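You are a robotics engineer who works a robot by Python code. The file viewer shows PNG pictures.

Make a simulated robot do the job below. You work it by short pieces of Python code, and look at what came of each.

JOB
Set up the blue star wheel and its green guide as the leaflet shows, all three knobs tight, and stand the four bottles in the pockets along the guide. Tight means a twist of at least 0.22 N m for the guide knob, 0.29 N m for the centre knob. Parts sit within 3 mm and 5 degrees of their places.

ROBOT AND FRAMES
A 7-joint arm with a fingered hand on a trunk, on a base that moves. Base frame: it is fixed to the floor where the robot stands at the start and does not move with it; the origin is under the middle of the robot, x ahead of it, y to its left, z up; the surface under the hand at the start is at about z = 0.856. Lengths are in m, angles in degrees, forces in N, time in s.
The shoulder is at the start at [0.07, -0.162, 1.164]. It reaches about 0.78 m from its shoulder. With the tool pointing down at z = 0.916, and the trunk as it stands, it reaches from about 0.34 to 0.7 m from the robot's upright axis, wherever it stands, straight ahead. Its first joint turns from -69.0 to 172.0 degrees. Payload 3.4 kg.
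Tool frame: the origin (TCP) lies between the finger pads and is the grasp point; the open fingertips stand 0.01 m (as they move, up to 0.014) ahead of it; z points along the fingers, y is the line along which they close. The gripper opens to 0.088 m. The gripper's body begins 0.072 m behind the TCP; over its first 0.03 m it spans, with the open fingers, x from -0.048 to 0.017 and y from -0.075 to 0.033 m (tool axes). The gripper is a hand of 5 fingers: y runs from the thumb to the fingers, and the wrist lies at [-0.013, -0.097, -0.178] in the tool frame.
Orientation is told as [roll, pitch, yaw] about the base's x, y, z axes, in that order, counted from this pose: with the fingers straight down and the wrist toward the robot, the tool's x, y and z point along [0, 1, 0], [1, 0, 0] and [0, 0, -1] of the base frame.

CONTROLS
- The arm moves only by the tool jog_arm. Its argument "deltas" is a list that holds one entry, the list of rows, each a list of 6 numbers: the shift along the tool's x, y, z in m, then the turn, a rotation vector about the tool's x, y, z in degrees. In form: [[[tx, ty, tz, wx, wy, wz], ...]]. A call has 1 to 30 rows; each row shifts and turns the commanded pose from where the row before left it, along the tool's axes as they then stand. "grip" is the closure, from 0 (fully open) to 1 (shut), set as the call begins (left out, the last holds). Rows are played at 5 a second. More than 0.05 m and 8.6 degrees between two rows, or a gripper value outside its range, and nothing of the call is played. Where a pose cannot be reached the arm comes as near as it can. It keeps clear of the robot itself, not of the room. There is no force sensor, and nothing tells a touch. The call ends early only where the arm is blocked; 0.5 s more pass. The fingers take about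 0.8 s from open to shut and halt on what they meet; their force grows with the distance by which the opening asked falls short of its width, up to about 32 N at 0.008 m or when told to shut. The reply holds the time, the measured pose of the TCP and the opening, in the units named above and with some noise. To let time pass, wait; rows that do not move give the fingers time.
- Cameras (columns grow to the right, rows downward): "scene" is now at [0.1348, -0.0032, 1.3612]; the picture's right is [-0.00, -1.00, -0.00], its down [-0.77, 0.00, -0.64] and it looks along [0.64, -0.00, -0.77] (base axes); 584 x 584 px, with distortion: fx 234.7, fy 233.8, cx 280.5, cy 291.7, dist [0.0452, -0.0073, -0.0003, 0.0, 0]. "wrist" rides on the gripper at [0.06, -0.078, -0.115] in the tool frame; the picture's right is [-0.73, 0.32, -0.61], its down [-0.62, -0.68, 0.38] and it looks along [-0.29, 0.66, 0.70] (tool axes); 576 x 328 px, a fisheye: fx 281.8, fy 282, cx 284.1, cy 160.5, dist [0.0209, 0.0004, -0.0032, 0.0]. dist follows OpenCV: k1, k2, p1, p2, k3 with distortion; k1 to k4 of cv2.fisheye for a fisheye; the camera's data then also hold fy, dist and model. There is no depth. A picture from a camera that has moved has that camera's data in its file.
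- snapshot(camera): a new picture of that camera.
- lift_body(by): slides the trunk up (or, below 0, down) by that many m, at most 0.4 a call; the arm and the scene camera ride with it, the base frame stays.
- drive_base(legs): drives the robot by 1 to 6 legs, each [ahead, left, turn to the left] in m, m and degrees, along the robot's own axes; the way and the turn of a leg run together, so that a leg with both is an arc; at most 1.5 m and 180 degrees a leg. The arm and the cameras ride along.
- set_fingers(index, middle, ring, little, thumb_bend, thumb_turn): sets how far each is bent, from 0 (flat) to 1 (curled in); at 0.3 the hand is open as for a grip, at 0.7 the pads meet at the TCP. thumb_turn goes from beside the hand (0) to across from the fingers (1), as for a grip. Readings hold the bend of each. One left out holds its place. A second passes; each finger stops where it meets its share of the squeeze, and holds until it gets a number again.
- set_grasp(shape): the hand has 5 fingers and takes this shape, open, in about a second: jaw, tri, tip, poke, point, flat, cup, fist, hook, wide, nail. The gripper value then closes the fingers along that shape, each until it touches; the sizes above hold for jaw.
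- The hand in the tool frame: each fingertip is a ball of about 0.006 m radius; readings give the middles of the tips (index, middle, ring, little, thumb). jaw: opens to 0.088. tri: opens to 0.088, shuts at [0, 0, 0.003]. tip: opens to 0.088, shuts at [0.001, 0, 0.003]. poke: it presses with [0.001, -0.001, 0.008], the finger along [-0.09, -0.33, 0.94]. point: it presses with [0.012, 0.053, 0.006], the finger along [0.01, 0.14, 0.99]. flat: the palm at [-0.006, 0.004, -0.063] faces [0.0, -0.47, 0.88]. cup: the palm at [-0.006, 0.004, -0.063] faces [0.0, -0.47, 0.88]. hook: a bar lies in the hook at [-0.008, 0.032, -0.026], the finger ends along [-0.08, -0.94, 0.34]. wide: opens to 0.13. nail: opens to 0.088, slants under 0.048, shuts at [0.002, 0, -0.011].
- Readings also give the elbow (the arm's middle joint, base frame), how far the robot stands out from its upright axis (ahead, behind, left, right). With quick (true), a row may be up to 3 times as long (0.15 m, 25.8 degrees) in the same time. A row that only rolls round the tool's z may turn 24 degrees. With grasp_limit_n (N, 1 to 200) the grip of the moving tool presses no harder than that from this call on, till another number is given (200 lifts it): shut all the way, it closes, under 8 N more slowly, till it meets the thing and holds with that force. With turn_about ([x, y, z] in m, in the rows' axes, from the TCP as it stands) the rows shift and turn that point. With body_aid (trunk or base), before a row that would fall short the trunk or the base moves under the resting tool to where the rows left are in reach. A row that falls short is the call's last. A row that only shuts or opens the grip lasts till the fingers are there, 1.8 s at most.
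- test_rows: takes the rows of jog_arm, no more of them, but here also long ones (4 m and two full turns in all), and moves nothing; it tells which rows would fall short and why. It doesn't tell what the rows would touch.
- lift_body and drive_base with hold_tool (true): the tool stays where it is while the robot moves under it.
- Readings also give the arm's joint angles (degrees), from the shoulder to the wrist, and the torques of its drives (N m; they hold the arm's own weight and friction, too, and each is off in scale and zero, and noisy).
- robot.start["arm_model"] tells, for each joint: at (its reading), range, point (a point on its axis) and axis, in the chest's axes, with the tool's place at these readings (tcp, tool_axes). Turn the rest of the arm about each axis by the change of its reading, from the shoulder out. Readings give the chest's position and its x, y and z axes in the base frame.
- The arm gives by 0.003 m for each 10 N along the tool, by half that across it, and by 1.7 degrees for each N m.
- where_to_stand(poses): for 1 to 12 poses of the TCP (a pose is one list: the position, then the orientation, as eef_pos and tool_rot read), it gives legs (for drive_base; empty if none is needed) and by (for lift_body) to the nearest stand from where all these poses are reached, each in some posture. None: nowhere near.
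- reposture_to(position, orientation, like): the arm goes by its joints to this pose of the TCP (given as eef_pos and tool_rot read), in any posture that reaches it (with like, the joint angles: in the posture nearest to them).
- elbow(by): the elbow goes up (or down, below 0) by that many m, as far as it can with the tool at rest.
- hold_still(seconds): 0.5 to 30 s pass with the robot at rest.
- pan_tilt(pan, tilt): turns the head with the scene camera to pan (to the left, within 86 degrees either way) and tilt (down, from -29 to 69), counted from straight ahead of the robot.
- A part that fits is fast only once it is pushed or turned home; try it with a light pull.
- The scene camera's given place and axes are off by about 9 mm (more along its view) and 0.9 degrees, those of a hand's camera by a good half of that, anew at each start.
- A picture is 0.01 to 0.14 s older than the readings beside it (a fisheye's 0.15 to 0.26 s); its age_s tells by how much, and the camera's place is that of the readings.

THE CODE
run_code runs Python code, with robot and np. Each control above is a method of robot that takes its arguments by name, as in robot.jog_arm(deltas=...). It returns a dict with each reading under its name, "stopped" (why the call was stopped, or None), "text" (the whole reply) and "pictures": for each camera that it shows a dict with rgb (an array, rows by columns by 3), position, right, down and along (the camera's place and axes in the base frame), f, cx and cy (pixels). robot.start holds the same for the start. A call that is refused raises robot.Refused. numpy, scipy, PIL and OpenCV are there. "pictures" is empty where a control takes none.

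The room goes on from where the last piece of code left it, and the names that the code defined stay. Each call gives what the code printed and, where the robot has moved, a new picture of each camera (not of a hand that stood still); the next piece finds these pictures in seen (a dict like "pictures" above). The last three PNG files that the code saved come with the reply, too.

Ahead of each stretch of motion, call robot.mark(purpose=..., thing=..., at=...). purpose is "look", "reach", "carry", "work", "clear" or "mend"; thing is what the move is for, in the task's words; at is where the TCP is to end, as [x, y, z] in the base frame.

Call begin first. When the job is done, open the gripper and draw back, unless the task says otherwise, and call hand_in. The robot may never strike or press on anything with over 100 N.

Request:
begin()

```text
The code runs in /workdir/runs/start0.
time_s: 0.0
eef_pos: [0.4458, -0.3172, 1.1996]
tool_rot: [0.1, 0.0, 0.0]
grip_width: 0.0878
shape: jaw
bend: [0.3, 0.3, 0.3, 0.3, 0.3, 0.97]
fingertips: [[0.0059, 0.0494, 0.002], [-0.009, 0.0505, 0.0035], [-0.0232, 0.0498, 0.0001], [-0.0358, 0.0476, -0.0165], [-0.0005, -0.0499, 0.0012]]
joint angles: [-3.4, 121.8, 22.2, 106.4, -71.4, 62.9, -151.1]
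joint torques: [5.23, 9.26, 2.78, -2.78, -0.25, -0.43, 0.08]
elbow: [0.1065, -0.4205, 1.3349]
trunk travel left (down, up): [-0.65, 0.29]
robot x, y, heading: [-0.0015, 0.0005, -0.0]
stands out: [0.51, 0.261, 0.261, 0.497]
chest position: [0.0007, -0.0028, 1.1639]
chest axes: [[1.0, 0.0, -0.0002], [0.0, 1.0, 0.0022], [0.0002, -0.0022, 1.0]]
head pan, tilt: [-0.2, 50.6]
at 0 s; pictures: scene, wrist
```

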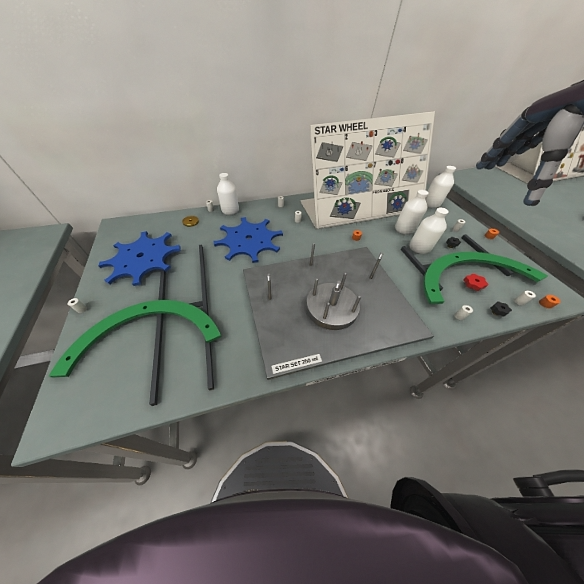

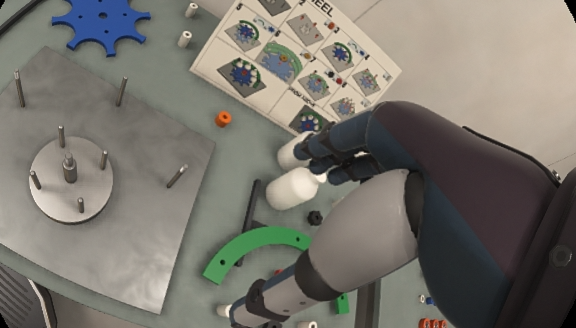

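```python
import cv2, numpy as np, os, json
from PIL import Image
print(os.getcwd())
s=robot.start
print(s.keys())
for k,v in s['pictures'].items():
    print(k,{a:(b if a!='rgb' else b.shape) for a,b in v.items()})
print(s['arm_model'])
def crop(im,box,scale,name):
    x0,y0,x1,y1=box
    c=im[y0:y1,x0:x1]
    c=cv2.resize(c,None,fx=scale,fy=scale,interpolation=cv2.INTER_CUBIC)
    Image.fromarray(c).save(name)
sc=s['pictures']['scene']['rgb']
crop(sc,(295,100,455,240),7,'a.png')
crop(sc,(380,140,584,350),5,'b.png')
crop(s['pictures']['wrist']['rgb'],(170,0,420,160),5,'c.png')
```

```text
/workdir/runs/start0
dict_keys(['stopped', 'text', 'time_s', 'eef_pos', 'tool_rot', 'grip_width', 'shape', 'bend', 'fingertips', 'joint angles', 'joint torques', 'elbow', 'trunk travel left (down, up)', 'robot x, y, heading', 'stands out', 'chest position', 'chest axes', 'head pan, tilt', 'pictures', 'arm_model'])
scene {'position': array([ 0.1348, -0.0032,  1.3612]), 'right': array([-0.0031, -1.    , -0.0022]), 'down': array([-0.7725,  0.0037, -0.635 ]), 'along': array([ 6.350e-01, -3.000e-04, -7.725e-01]), 'f': 234.7, 'cx': 280.5, 'cy': 291.7, 'fy': 233.8, 'dist': array([ 0.0452, -0.0073, -0.0003,  0.    ,  0.    ]), 'model': 'radial', 'age_s': 0.035, 'rgb': (584, 584, 3)}
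wrist {'position': array([ 0.369 , -0.2597,  1.3137]), 'right': array([ 0.3231, -0.7269,  0.606 ]), 'down': array([-0.6814, -0.623 , -0.3842]), 'along': array([ 0.6568, -0.2888, -0.6966]), 'f': 281.8, 'cx': 284.1, 'cy': 160.5, 'fy': 282.0, 'dist': array([ 0.0209,  0.0004, -0.0032,  0.    ]), 'model': 'fisheye', 'age_s': 0.165, 'rgb': (328, 576, 3)}
{'at': [-3.42, 121.8, 22.16, 106.42, -71.38, 62.92, -151.13], 'range': [[-66.0, 170.0], [-23.0, 147.0], [-147.0, 147.0], [2.0, 144.0], [-164.0, 164.0], [-81.0, 81.0], [-172.0, 172.0]], 'point': [[0.0698, -0.0926, 0.0002], [0.0698, -0.1591, 0.0004], [0.0727, -0.2378, 0.0493], [0.1064, -0.4157, 0.171], [0.1898, -0.4013, 0.1963], [0.3488, -0.3247, 0.2148], [0.3819, -0.3248, 0.1709]], 'axis': [[0.0, -1.0, 0.0022], [-0.9982, 0.0001, 0.0595], [0.0314, -0.8488, 0.5278], [-0.3297, 0.4897, 0.8071], [0.8962, 0.4311, 0.1045], [-0.3866, 0.8745, -0.2929], [0.6017, -0.0015, -0.7987]], 'slides': [False, False, False, False, False, False, False], 'tcp': [0.4457, -0.3125, 0.0369], 'tool_axes': [[-0.001, 1.0, -0.0027], [1.0, 0.001, -0.0001], [-0.0001, -0.0027, -1.0]]}
at 0 s; pictures: a.png, b.png, c.png
```

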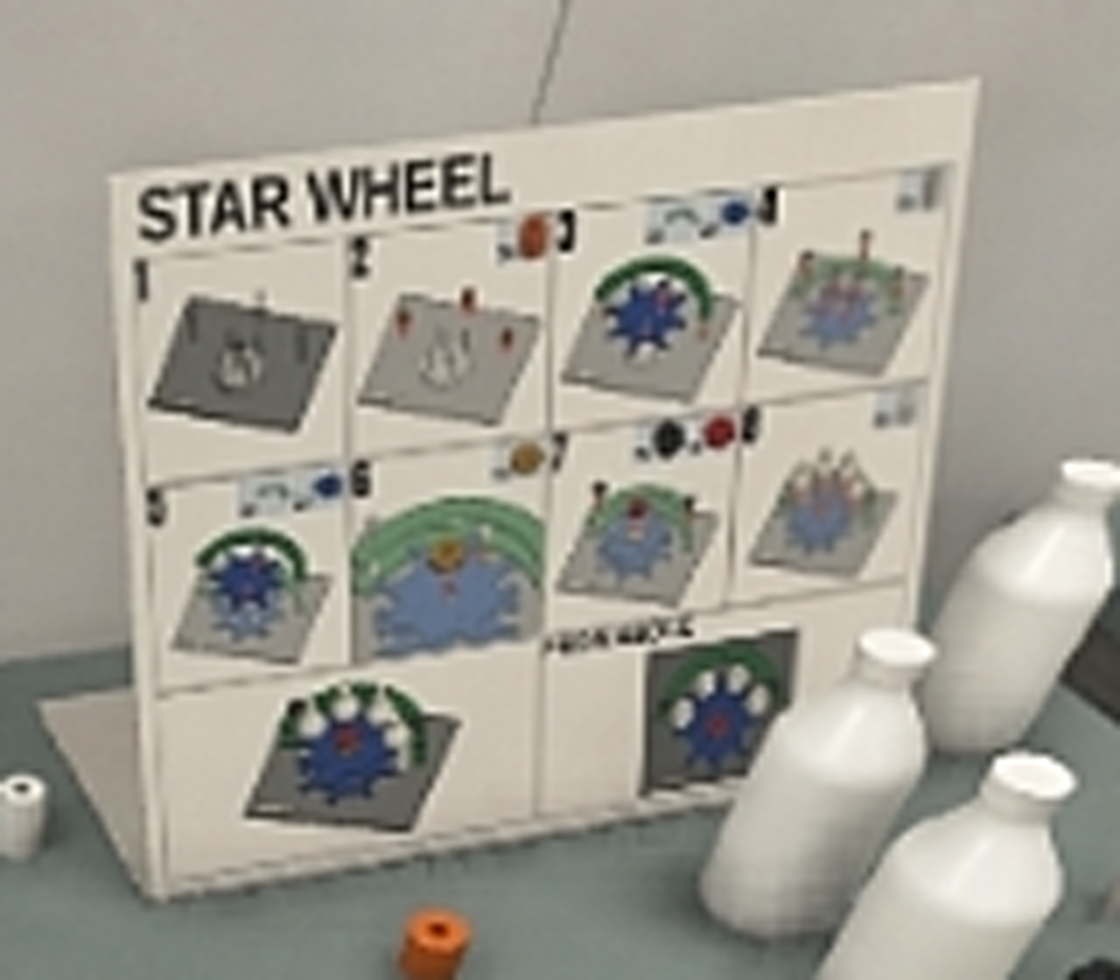

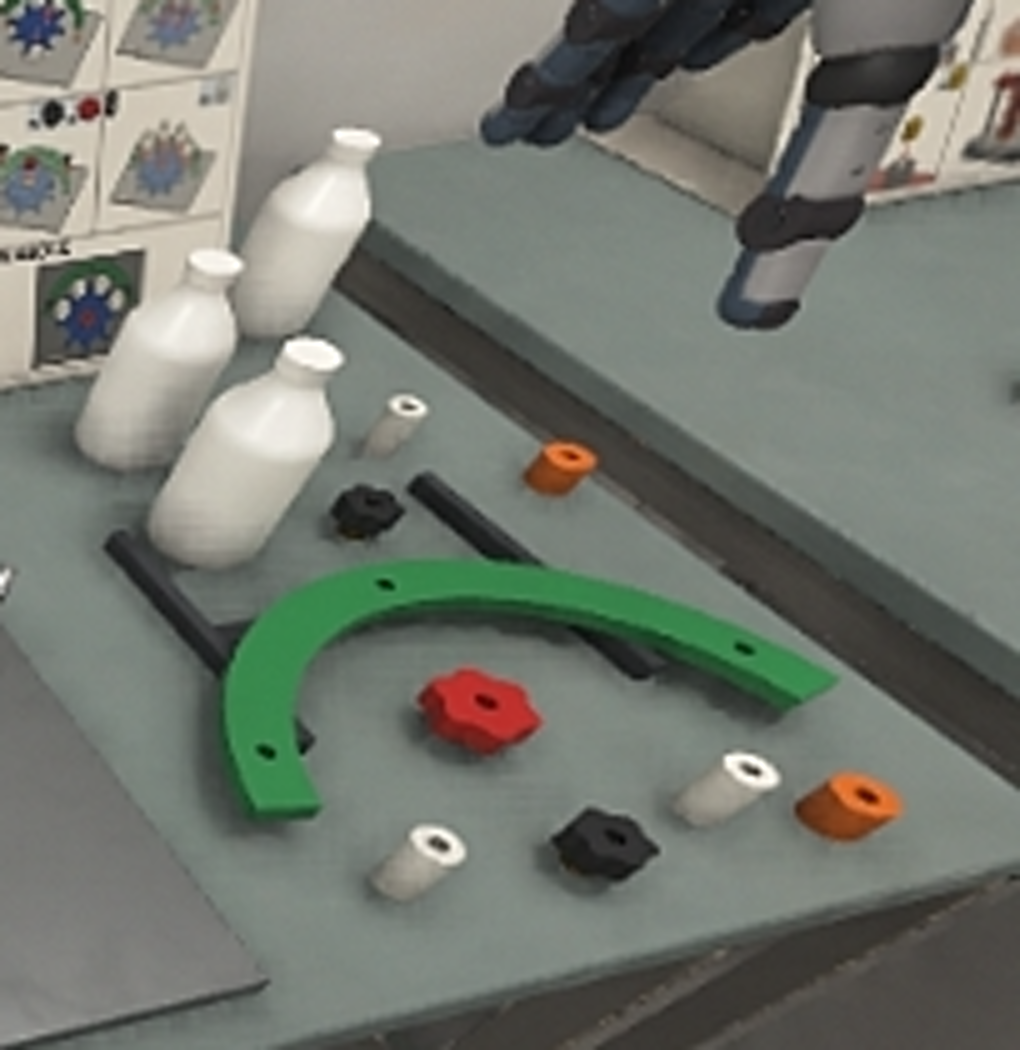

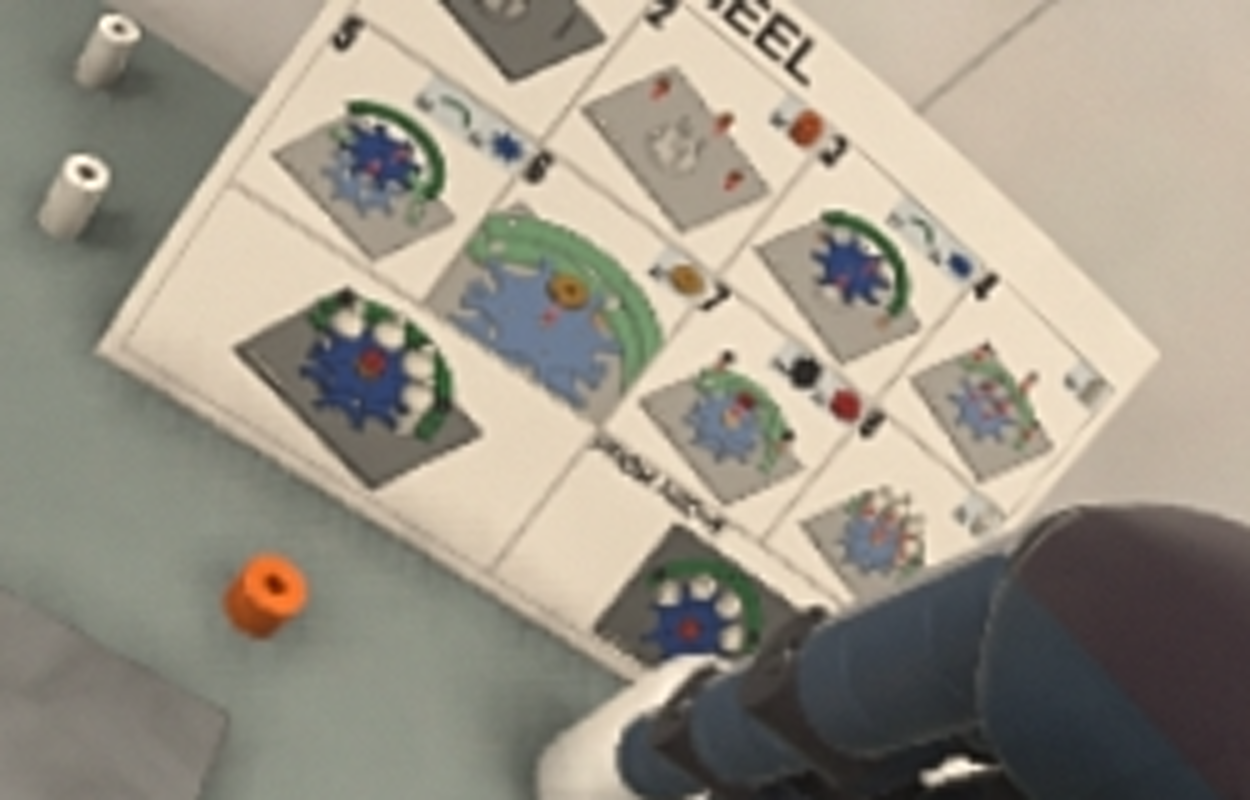

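```python
def snap(cam,n=1):
    ims=[]
    for i in range(n):
        r=robot.snapshot(camera=cam)
        p=r['pictures'][cam]
        ims.append(p['rgb'].astype(np.float32))
    p=dict(p); p['rgb']=np.clip(np.mean(ims,0),0,255).astype(np.uint8); p['r']={k:v for k,v in r.items() if k not in('pictures',)}
    p['all']=ims
    return p
S0=snap('scene',8); W0=snap('wrist',8)
print(S0['r']['text'])
print([ (S0[k]) for k in ('position','right','down','along')])
print(np.std(np.array(S0['all']),0).mean())
crop(S0['rgb'],(30,160,310,420),4,'a.png')
crop(S0['rgb'],(230,200,450,390),5,'b.png')
crop(W0['rgb'],(0,0,260,328),4,'c.png')
```

```text
taken
[array([ 0.1348, -0.0032,  1.3612]), array([-0.0031, -1.    , -0.0022]), array([-0.7725,  0.0037, -0.635 ]), array([ 6.350e-01, -3.000e-04, -7.725e-01])]
0.7178374
at 0 s; pictures: a.png, b.png, c.png
```

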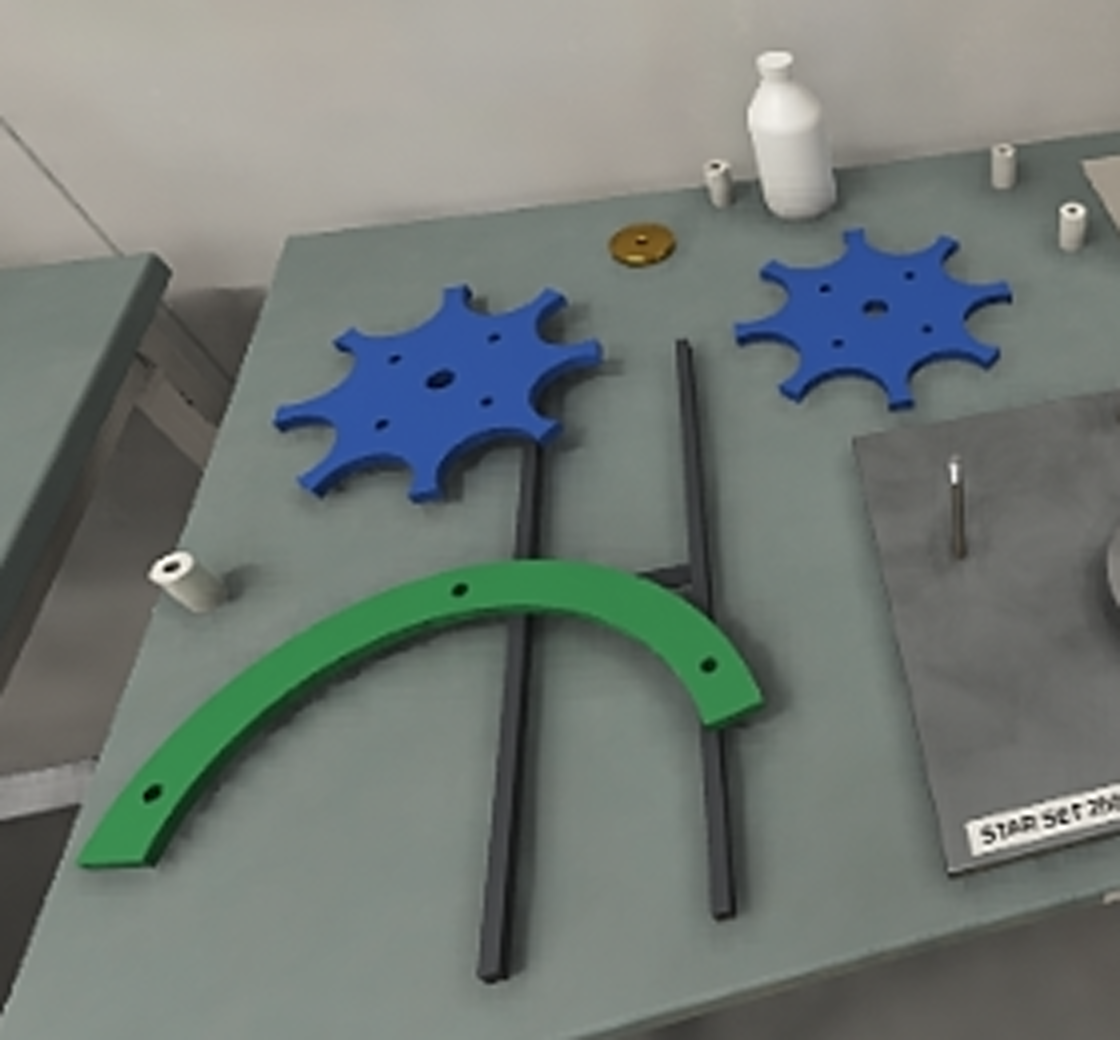

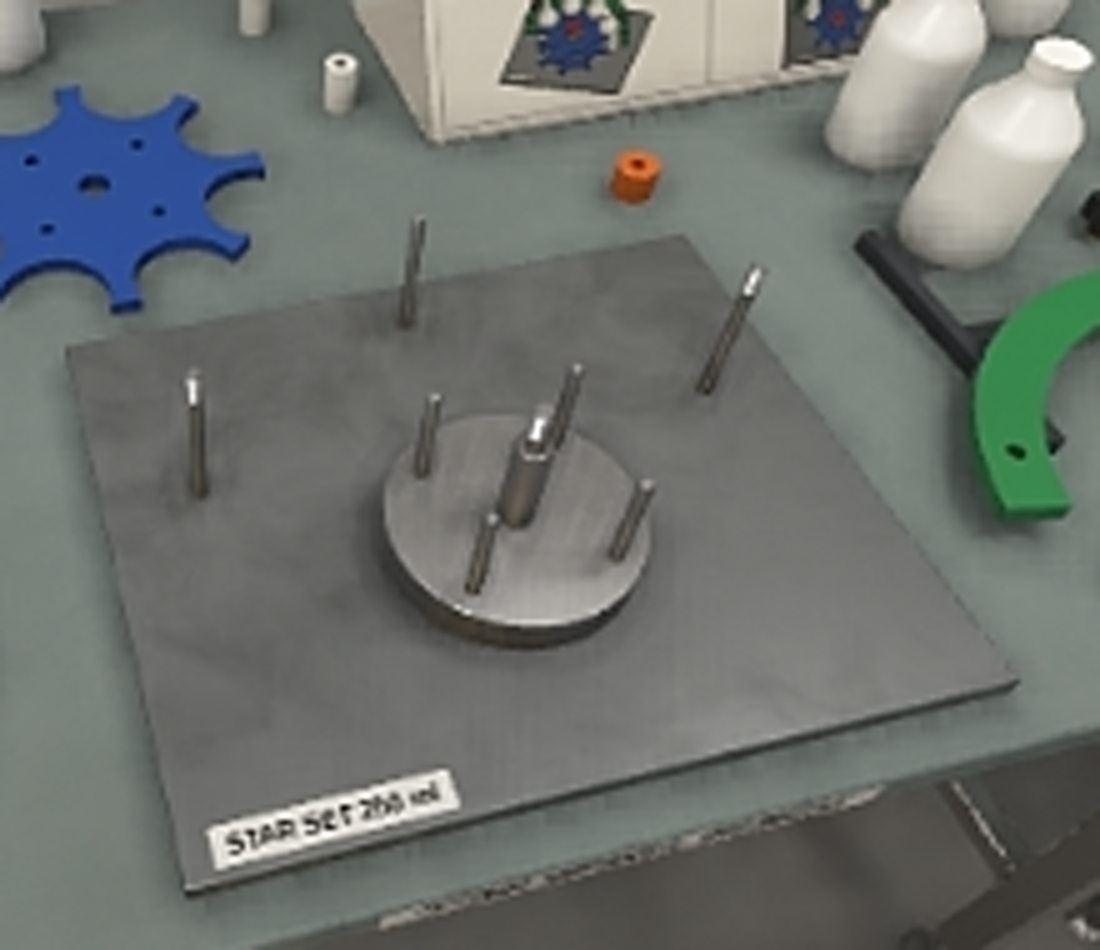

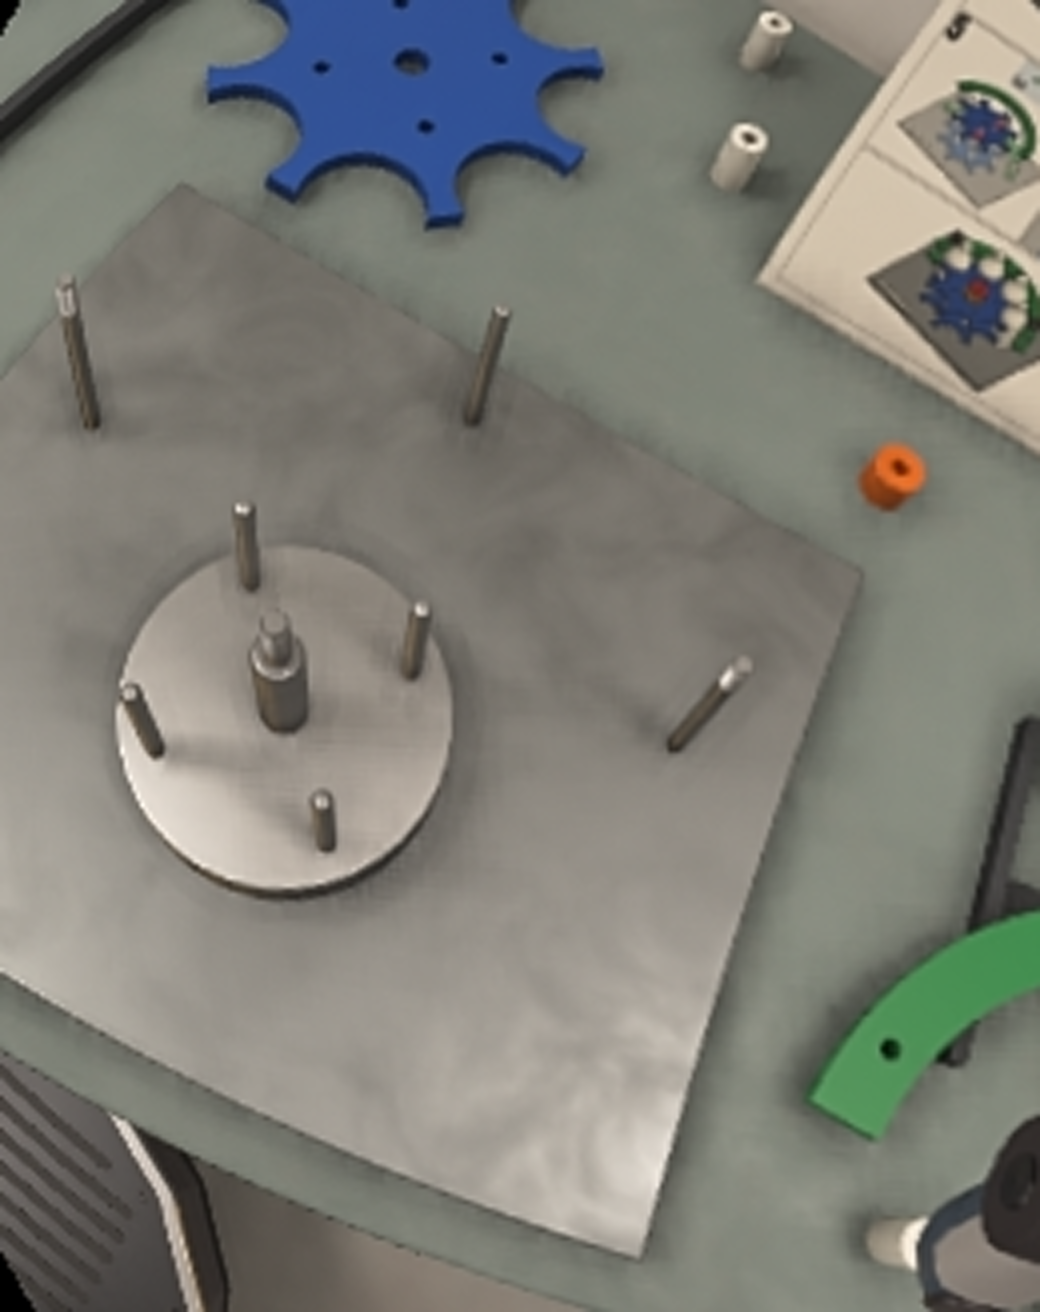

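```python
lib=r'''
import cv2, numpy as np
from PIL import Image, ImageDraw
from scipy.spatial.transform import Rotation as Rot
from scipy.optimize import least_squares
np.set_printoptions(precision=4,suppress=True,linewidth=160)
R0=np.array([[0,1,0],[1,0,0],[0,0,-1.]]).T
def rpy2R(r): return Rot.from_euler('xyz',r,degrees=True).as_matrix()@R0
def R2rpy(R): return Rot.from_matrix(R@R0.T).as_euler('xyz',degrees=True)
def camR(p):
    M=np.array([p['right'],p['down'],p['along']]).T
    u,s,vt=np.linalg.svd(M); return u@vt
def Kof(p): return np.array([[p['f'],0,p['cx']],[0,p.get('fy',p['f']),p['cy']],[0,0,1.]])
def unproj(p,uv):
    uv=np.asarray(uv,float).reshape(-1,1,2)
    if p['model']=='fisheye':
        x=(uv[:,0,0]-p['cx'])/p['f']; y=(uv[:,0,1]-p['cy'])/p['fy']
        rd=np.hypot(x,y)+1e-12; th=rd.copy(); k=p['dist']
        for i in range(20):
            th=rd/(1+k[0]*th**2+k[1]*th**4+k[2]*th**6+k[3]*th**8)
        d=np.c_[x/rd*np.sin(th),y/rd*np.sin(th),np.cos(th)]
    else:
        n=cv2.undistortPointsIter(uv,Kof(p),np.array(p['dist'],float),None,None,(3,50,1e-10))[:,0]
        d=np.c_[n,np.ones(len(n))]; d/=np.linalg.norm(d,axis=1)[:,None]
    return d
def projc(p,Xc):
    Xc=np.asarray(Xc,float).reshape(-1,3); k=p['dist']
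    if p['model']=='fisheye':
        r=np.hypot(Xc[:,0],Xc[:,1])+1e-12; th=np.arctan2(r,Xc[:,2])
        td=th*(1+k[0]*th**2+k[1]*th**4+k[2]*th**6+k[3]*th**8)
        return np.c_[p['f']*td*Xc[:,0]/r+p['cx'],p['fy']*td*Xc[:,1]/r+p['cy']]
    x=Xc[:,0]/Xc[:,2]; y=Xc[:,1]/Xc[:,2]; r2=x*x+y*y
    g=1+k[0]*r2+k[1]*r2**2+k[4]*r2**3
    xd=x*g+2*k[2]*x*y+k[3]*(r2+2*x*x); yd=y*g+k[2]*(r2+2*y*y)+2*k[3]*x*y
    return np.c_[p['f']*xd+p['cx'],p['fy']*yd+p['cy']]
def rays(p,uv): return unproj(p,uv)@camR(p).T
def proj(p,X): return projc(p,(np.asarray(X,float).reshape(-1,3)-p['position'])@camR(p))
def onz(p,uv,z):
    d=rays(p,uv); t=(z-p['position'][2])/d[:,2]
    return np.squeeze(p['position']+d*t[:,None])
def tri(obs):
    A=np.zeros((3,3)); b=np.zeros(3); L=[]
    for p,uv in obs:
        d=rays(p,uv)[0]; M=np.eye(3)-np.outer(d,d); A+=M; b+=M@p['position']; L.append((M,p['position']))
    X=np.linalg.solve(A,b)
    return X,[round(float(np.linalg.norm(M@(X-c))),4) for M,c in L]
def crop(im,box,scale,name,grid=0,pts=None):
    x0,y0,x1,y1=[int(v) for v in box]
    x0=max(x0,0);y0=max(y0,0);x1=min(x1,im.shape[1]);y1=min(y1,im.shape[0])
    c=cv2.resize(im[y0:y1,x0:x1],None,fx=scale,fy=scale,interpolation=cv2.INTER_CUBIC)
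    c=np.ascontiguousarray(c)
    if grid:
        for x in range((x0//grid+1)*grid,x1,grid):
            X=int((x-x0+.5)*scale); cv2.line(c,(X,0),(X,8),(255,255,0),1); cv2.putText(c,str(x),(X-12,20),0,0.4,(255,255,0),1)
            for y in range((y0//grid+1)*grid,y1,grid):
                cv2.circle(c,(X,int((y-y0+.5)*scale)),1,(255,255,0),-1)
        for y in range((y0//grid+1)*grid,y1,grid):
            Y=int((y-y0+.5)*scale); cv2.line(c,(0,Y),(8,Y),(255,255,0),1); cv2.putText(c,str(y),(10,Y+4),0,0.4,(255,255,0),1)
    if pts is not None:
        for u,v in np.asarray(pts).reshape(-1,2):
            if np.isfinite(u) and abs(u)<5000 and abs(v)<5000:
                cv2.circle(c,(int(round((u-x0+.5)*scale-.5)),int(round((v-y0+.5)*scale-.5))),1,(255,0,255),-1)
    if name: Image.fromarray(c).save(name)
    return c
def uncrop(xy,box,scale):
    xy=np.asarray(xy,float); return (xy+.5)/scale-.5+np.array(box[:2])
def topview(p,z,xr,yr,res=0.0005,name=None,grid=0.05):
    xs=np.arange(xr[1],xr[0],-res); ys=np.arange(yr[1],yr[0],-res)
    X,Y=np.meshgrid(xs,ys,indexing='ij')
    uv=proj(p,np.c_[X.ravel(),Y.ravel(),np.full(X.size,z)]).astype(np.float32)
    im=cv2.remap(p['rgb'],uv[:,0].reshape(X.shape),uv[:,1].reshape(X.shape),cv2.INTER_CUBIC)
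    if grid:
        for x in np.arange(np.ceil(xr[0]/grid)*grid,xr[1],grid):
            r=int(round((xr[1]-x)/res)); cv2.putText(im,'%.2f'%x,(2,r+4),0,0.4,(255,255,0),1)
            for y in np.arange(np.ceil(yr[0]/grid)*grid,yr[1],grid):
                cv2.circle(im,(int(round((yr[1]-y)/res)),r),1,(255,255,0),-1)
        for y in np.arange(np.ceil(yr[0]/grid)*grid,yr[1],grid):
            cv2.putText(im,'%.2f'%y,(int(round((yr[1]-y)/res))-15,12),0,0.4,(255,255,0),1)
    if name: Image.fromarray(im).save(name)
    return im
'''
open('lib.py','w').write(lib); exec(lib)
topview(S0,0.856,(0.15,0.85),(-0.65,0.6),0.0008,'a.png')
sb=(230,200);wb=(0,0)
pairs={'postL_top':((194,374),(67,283)),'postL_bot':((200,494),(92,426)),'postM_top':((419,219),(501,312)),'postM_bot':((405,324),(472,422)),
'postR_top':((757,270),(743,665)),'postR_bot':((705,390),(675,748)),'pin1top':((435,399),(244,510)),'pin1bot':((422,474),(251,585)),
'pin2top':((577,368),(421,609)),'pin3top':((648,484),(321,798)),'pin3bot':((618,557),(326,847)),'pin4top':((492,518),(130,691)),'pin4bot':((473,590),(156,752)),
'ctop':((543,413),(274,620)),'cornerFL':((67,348),(183,184)),'cornerFR':((684,235),(863,571)),'cornerNR':((1018,680),(641,1256)),'orange_top':((638,163),(900,466)),'white_top':((341,63),(748,138)),'wheel_c':((94,183),(411,61))}
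for k,(a,b) in pairs.items():
    print(k,*tri([(S0,uncrop(a,sb,5)),(W0,uncrop(b,wb,4))]))
```

```text
postL_top [0.5117 0.0208 0.9559] [0.0083, 0.0083]
postL_bot [0.5114 0.0206 0.8633] [0.009, 0.009]
postM_top [ 0.6427 -0.0992  0.9397] [0.0096, 0.0096]
postM_bot [ 0.6423 -0.1003  0.8599] [0.0104, 0.0104]
postR_top [ 0.584  -0.2667  0.9529] [0.0114, 0.0114]
postR_bot [ 0.5805 -0.2666  0.8665] [0.0124, 0.0124]
pin1top [ 0.5055 -0.0945  0.9442] [0.0092, 0.0092]
pin1bot [ 0.5053 -0.0951  0.8871] [0.0096, 0.0096]
pin2top [ 0.5232 -0.1658  0.9456] [0.0105, 0.0105]
pin3top [ 0.4495 -0.1833  0.95  ] [0.0098, 0.0098]
pin3bot [ 0.4488 -0.1843  0.8936] [0.0108, 0.0108]
pin4top [ 0.4328 -0.1122  0.9476] [0.0093, 0.0093]
pin4bot [ 0.4328 -0.1128  0.8899] [0.01, 0.01]
ctop [ 0.4784 -0.1379  0.9648] [0.0092, 0.0092]
cornerFL [0.6279 0.1047 0.8575] [0.0076, 0.0076]
cornerFR [ 0.727  -0.2902  0.8555] [0.012, 0.012]
cornerNR [ 0.3933 -0.3578  0.8796] [0.0113, 0.0113]
orange_top [ 0.7939 -0.2719  0.8618] [0.0122, 0.0122]
white_top [ 0.9056 -0.0718  0.8709] [0.0095, 0.0095]
wheel_c [0.7879 0.1021 0.855 ] [0.0084, 0.0084]
at 0 s; pictures: a.png
```

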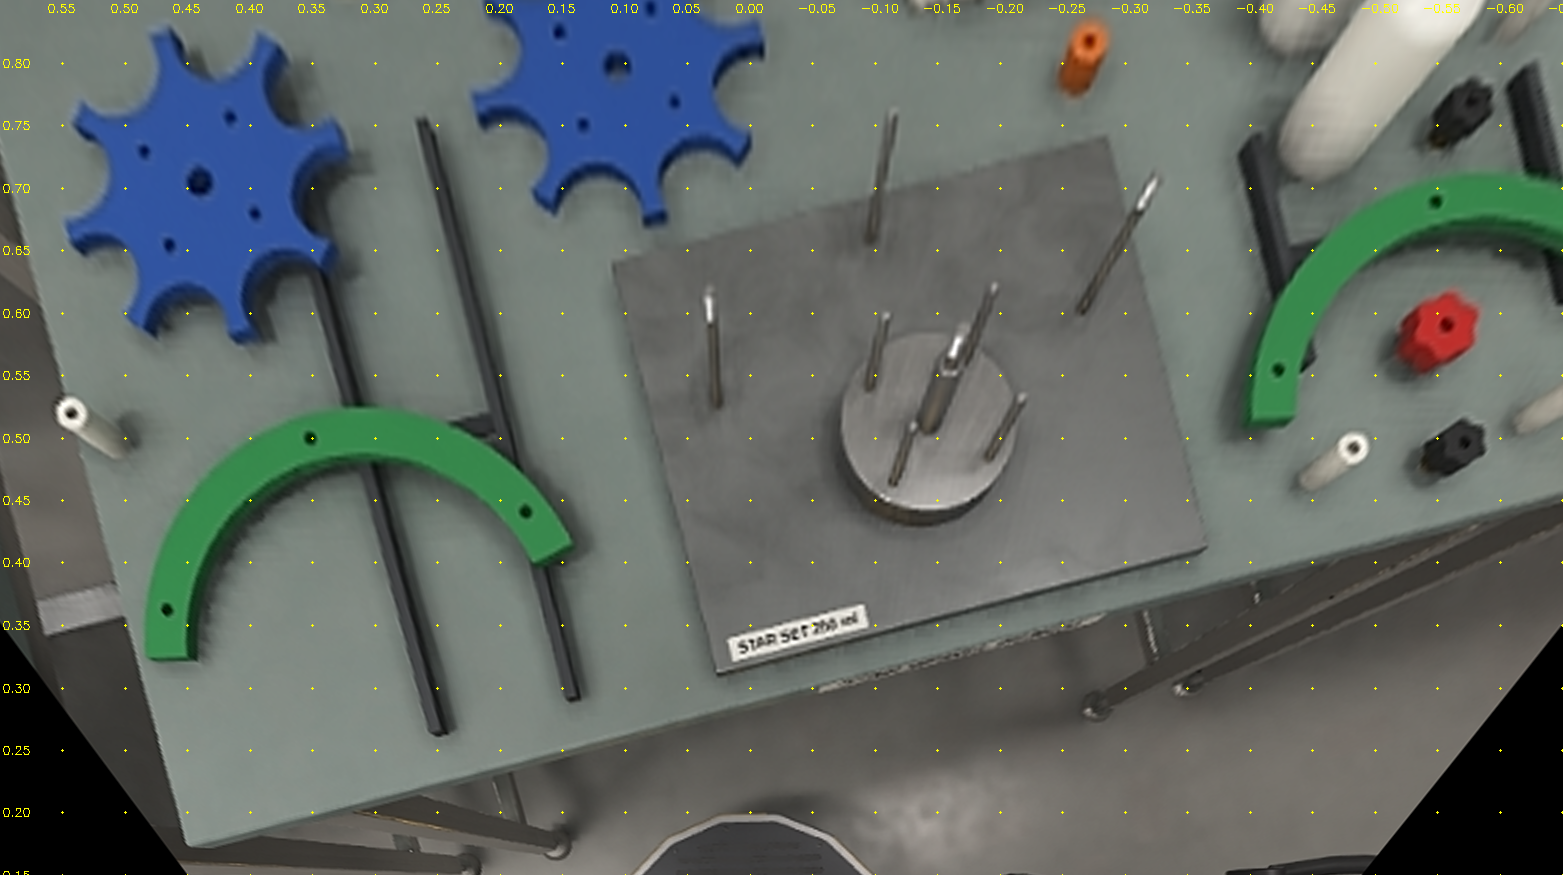

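```python
topview(S0,0.856,(0.1,1.15),(-0.9,0.7),0.0011,'a.png')
def tool2base(r,pts):
    return np.array(r['eef_pos'])+np.asarray(pts)@rpy2R(r['tool_rot']).T
ft=tool2base(s,s['fingertips'])
crop(S0['rgb'],(460,70,584,220),7,'b.png',pts=proj(S0,ft))
crop(W0['rgb'],(200,90,460,328),4,'c.png',pts=proj(W0,ft))
print(S0['r'])
```

```text
{'stopped': None, 'text': 'taken', 'taken': ''}
at 0 s; pictures: a.png, b.png, c.png
```

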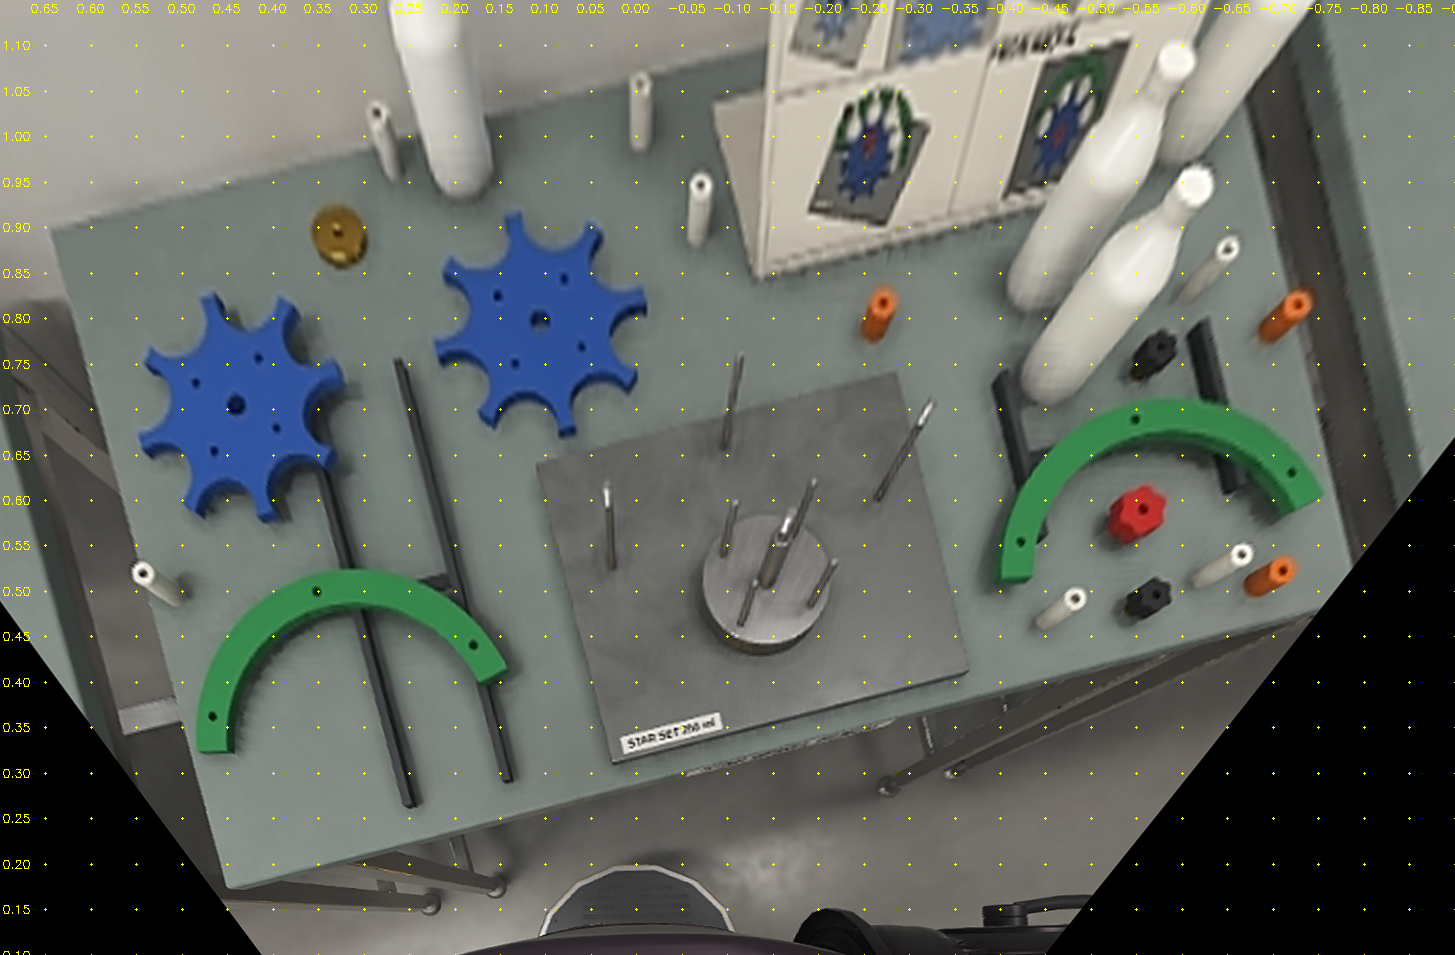

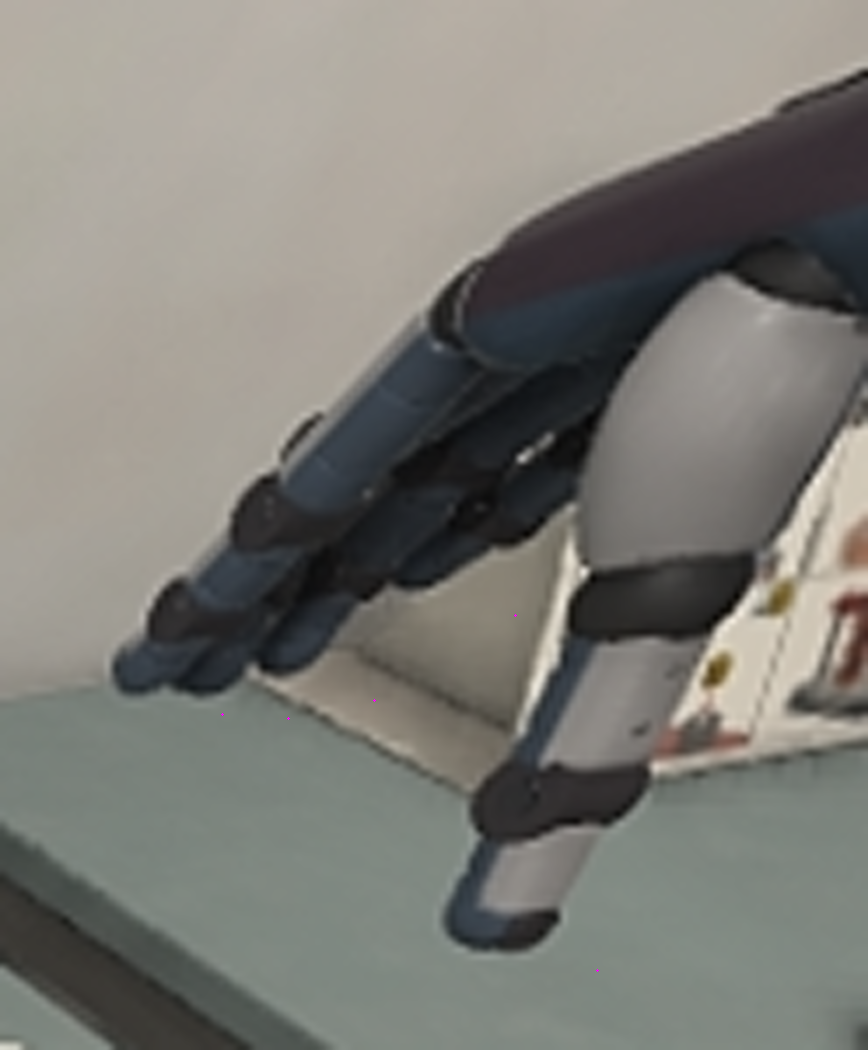

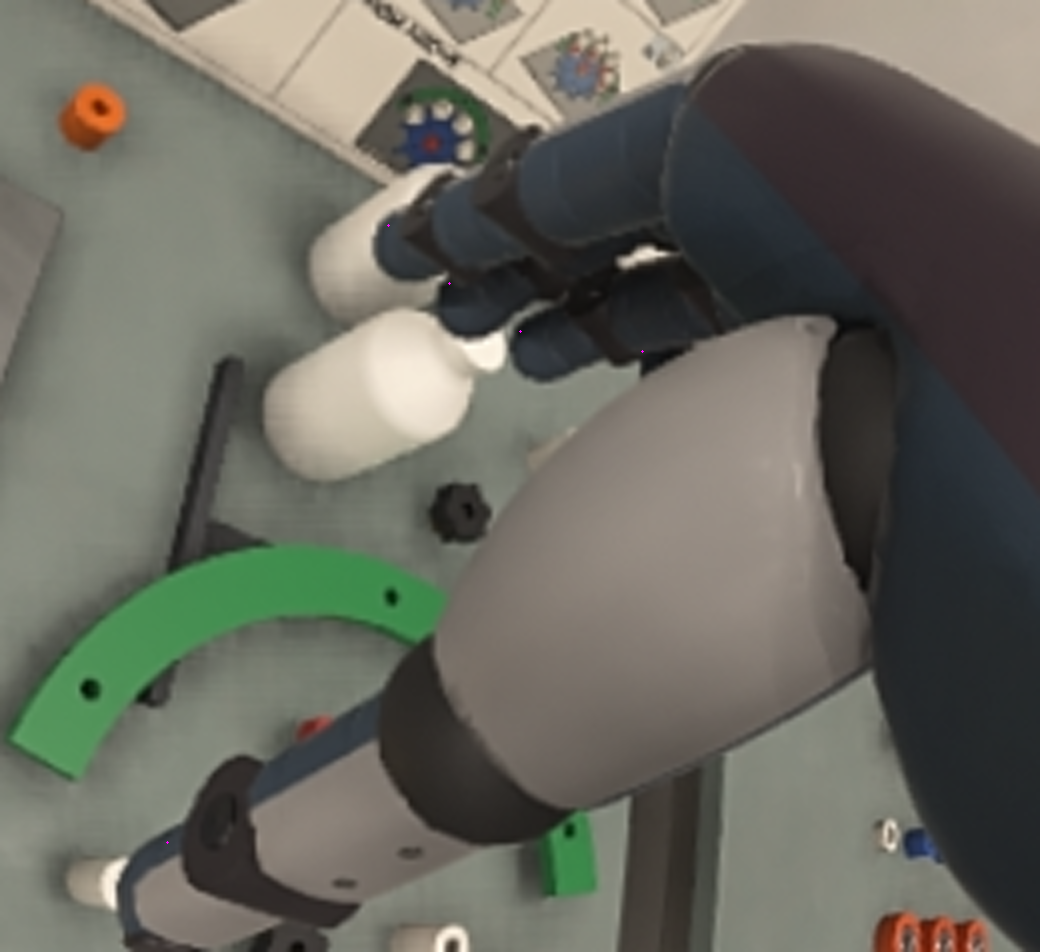

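```python
import time
for uv in [(143,478),(190,463),(419,394),(450,385)]: print('foot',onz(S0,uv,0.02))
for z in (0.1,0.2,0.3): print('basefront',z,onz(S0,(280,442),z))
for uv in [(12,465),(100,217),(583,314)]: print('table',onz(S0,uv,0.856))
crop(S0['rgb'],(0,300,584,584),3,'a.png')
t=time.time()
for P in ([0.79,-0.26,0.88,0,0,0],[0.99,0,0.88,0,0,0],[0.99,0,0.88,0,-30,0],[0.96,0.265,0.88,0,0,14],[0.96,0.265,0.88,0,-30,14],[0.51,-0.68,0.88,0,0,-30],[0.79,-0.69,0.88,0,0,-30]):
    r=robot.where_to_stand(poses=[P]); print(P,r['text'])
print(time.time()-t)
print([m for m in dir(robot) if not m.startswith('_')])
```

```text
foot [0.1791 0.602  0.02  ]
foot [0.2271 0.4108 0.02  ]
foot [ 0.5222 -0.7425  0.02  ]
foot [ 0.5711 -0.9262  0.02  ]
basefront 0.1 [0.292  0.0013 0.1   ]
basefront 0.2 [0.2796 0.0009 0.2   ]
basefront 0.3 [0.2671 0.0006 0.3   ]
table [0.1743 0.4481 0.856 ]
table [0.908  0.6554 0.856 ]
table [ 0.4749 -0.7465  0.856 ]
[0.79, -0.26, 0.88, 0, 0, 0] legs: [[0.225, 0.0, 0.0]]
by: 0.0
[0.99, 0, 0.88, 0, 0, 0] legs: [[0.3, 0.0, 0.0], [0.0, 0.0, 15.0]]
by: -0.1
[0.99, 0, 0.88, 0, -30, 0] legs: [[0.3, 0.0, 0.0], [0.0, 0.0, 15.0]]
by: 0.0
[0.96, 0.265, 0.88, 0, 0, 14] legs: None
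by: None
[0.96, 0.265, 0.88, 0, -30, 14] legs: [[0.225, 0.075, 0.0], [0.0, 0.0, 30.0]]
by: -0.1
[0.51, -0.68, 0.88, 0, 0, -30] legs: [[0.075, -0.15, 0.0]]
by: 0.0
[0.79, -0.69, 0.88, 0, 0, -30] legs: [[0.3, -0.225, 0.0]]
by: 0.0
3.1357362270355225
['Refused', 'start']
at 0 s; pictures: scene, wrist, a.png
```

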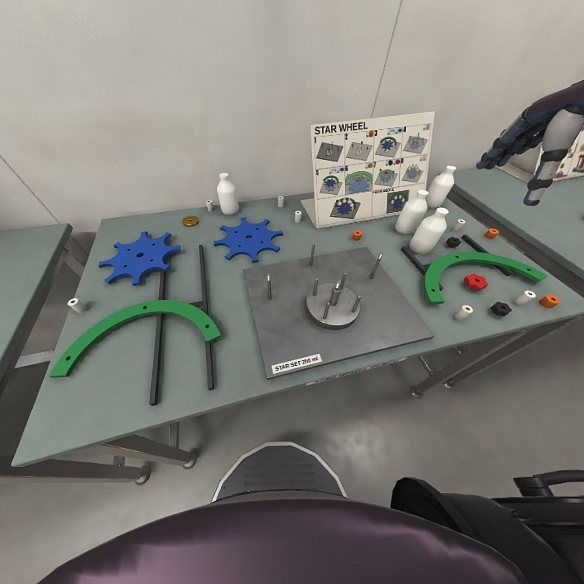

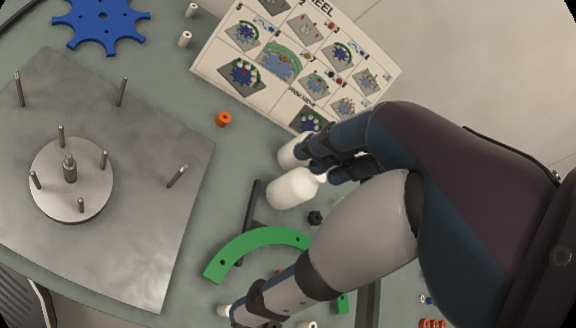

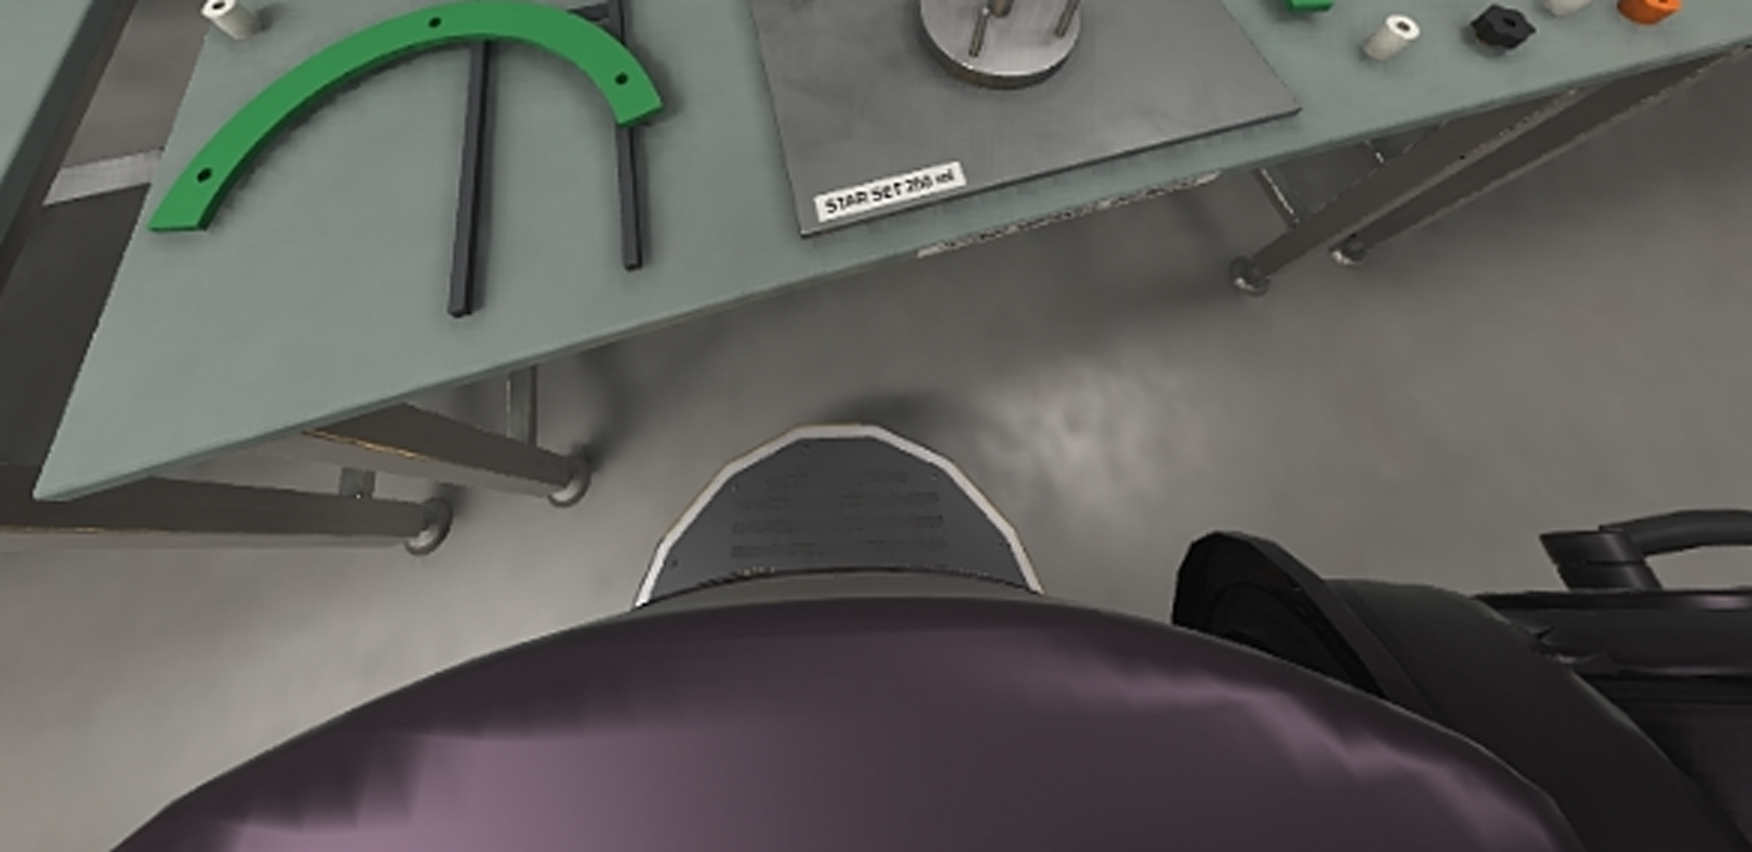

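```python
rs=[robot.hold_still(seconds=0.5) for i in range(6)]
for r in rs: print(r['eef_pos'],r['tool_rot'],r['robot x, y, heading'],r['chest position'],r['joint angles'],r['joint torques'],r['fingertips'][0])
for i in range(3):
    p=robot.snapshot(camera='wrist')['pictures']['wrist']; print(p['position'],p['right'],p['along'])
    p=robot.snapshot(camera='scene')['pictures']['scene']; print(p['position'],p['right'],p['along'])
print(robot.test_rows(deltas=[[[0,0.2,0.2,0,0,0],[0,0.3,0.1,0,0,0]]]))
```

```text
[0.446, -0.3175, 1.1992] [0.2, 0.0, 0.0] [-0.0015, 0.0005, -0.0] [0.0007, -0.0028, 1.1639] [-3.5, 121.7, 22.1, 106.4, -71.4, 62.9, -151.2] [4.96, 9.1, 2.81, -2.86, -0.25, -0.41, 0.1] [0.0059, 0.0494, 0.002]
[0.4459, -0.3175, 1.1992] [0.2, 0.0, 0.0] [-0.0015, 0.0005, -0.0] [0.0007, -0.0028, 1.1639] [-3.5, 121.7, 22.1, 106.4, -71.4, 62.9, -151.2] [5.34, 9.42, 2.84, -2.76, -0.25, -0.41, 0.09] [0.0059, 0.0494, 0.002]
[0.4459, -0.3175, 1.1992] [0.2, 0.0, 0.0] [-0.0015, 0.0005, -0.0] [0.0007, -0.0028, 1.1639] [-3.5, 121.7, 22.1, 106.4, -71.4, 62.9, -151.2] [5.37, 9.34, 2.85, -2.82, -0.26, -0.43, 0.08] [0.0059, 0.0494, 0.002]
[0.4459, -0.3175, 1.1992] [0.2, 0.0, 0.0] [-0.0015, 0.0005, -0.0] [0.0007, -0.0028, 1.1639] [-3.5, 121.7, 22.1, 106.4, -71.4, 62.9, -151.2] [5.27, 9.2, 2.77, -2.86, -0.26, -0.42, 0.09] [0.0059, 0.0494, 0.002]
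[0.4459, -0.3175, 1.1992] [0.2, 0.0, 0.0] [-0.0015, 0.0005, -0.0] [0.0007, -0.0028, 1.1639] [-3.5, 121.7, 22.1, 106.4, -71.4, 62.9, -151.2] [5.37, 9.07, 2.81, -2.82, -0.26, -0.43, 0.07] [0.0059, 0.0494, 0.002]
[0.4459, -0.3175, 1.1992] [0.2, 0.0, 0.0] [-0.0015, 0.0005, -0.0] [0.0007, -0.0028, 1.1639] [-3.5, 121.7, 22.1, 106.4, -71.4, 62.9, -151.2] [5.29, 9.22, 2.76, -2.69, -0.26, -0.42, 0.08] [0.0059, 0.0494, 0.002]
[ 0.3692 -0.2601  1.3134] [ 0.3231 -0.7276  0.6052] [ 0.6567 -0.288  -0.697 ]
[ 0.1348 -0.0032  1.3612] [-0.0031 -1.     -0.0022] [ 0.635  -0.0003 -0.7725]
[ 0.3692 -0.2601  1.3134] [ 0.3231 -0.7276  0.6052] [ 0.6567 -0.288  -0.697 ]
[ 0.1348 -0.0032  1.3612] [-0.0031 -1.     -0.0022] [ 0.635  -0.0003 -0.7725]
[ 0.3692 -0.2601  1.3134] [ 0.3231 -0.7276  0.6052] [ 0.6567 -0.288  -0.697 ]
[ 0.1348 -0.0032  1.3612] [-0.0031 -1.     -0.0022] [ 0.635  -0.0003 -0.7725]
{'stopped': None, 'text': 'would fall short: row 2 (row 2: joint 1, 2, 7 at its end (1 is at the shoulder); short by 0.294 m and 0.0 degrees; no clear posture reaches the last pose from here; it does with the base 0.3 m ahead and 0.0 to the left; with body_aid the robot looks for a place from which the rows are in reach)\nfingertips at the last pose, as now bent (base frame): [[0.995, -0.311, 0.897], [0.996, -0.325, 0.896], [0.996, -0.339, 0.899], [0.994, -0.352, 0.915], [0.896, -0.316, 0.898]]', 'would fall short': 'row 2 (row 2: joint 1, 2, 7 at its end (1 is at the shoulder); short by 0.294 m and 0.0 degrees; no clear posture reaches the last pose from here; it does with the base 0.3 m ahead and 0.0 to the left; with body_aid the robot looks for a place from which the rows are in reach)', 'fingertips at the last pose, as now bent (base frame)': [[0.995, -0.311, 0.897], [0.996, -0.325, 0.896], [0.996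, -0.339, 0.899], [0.994, -0.352, 0.915], [0.896, -0.316, 0.898]], 'pictures': {}}
at 3 s; pictures: scene, wrist
```

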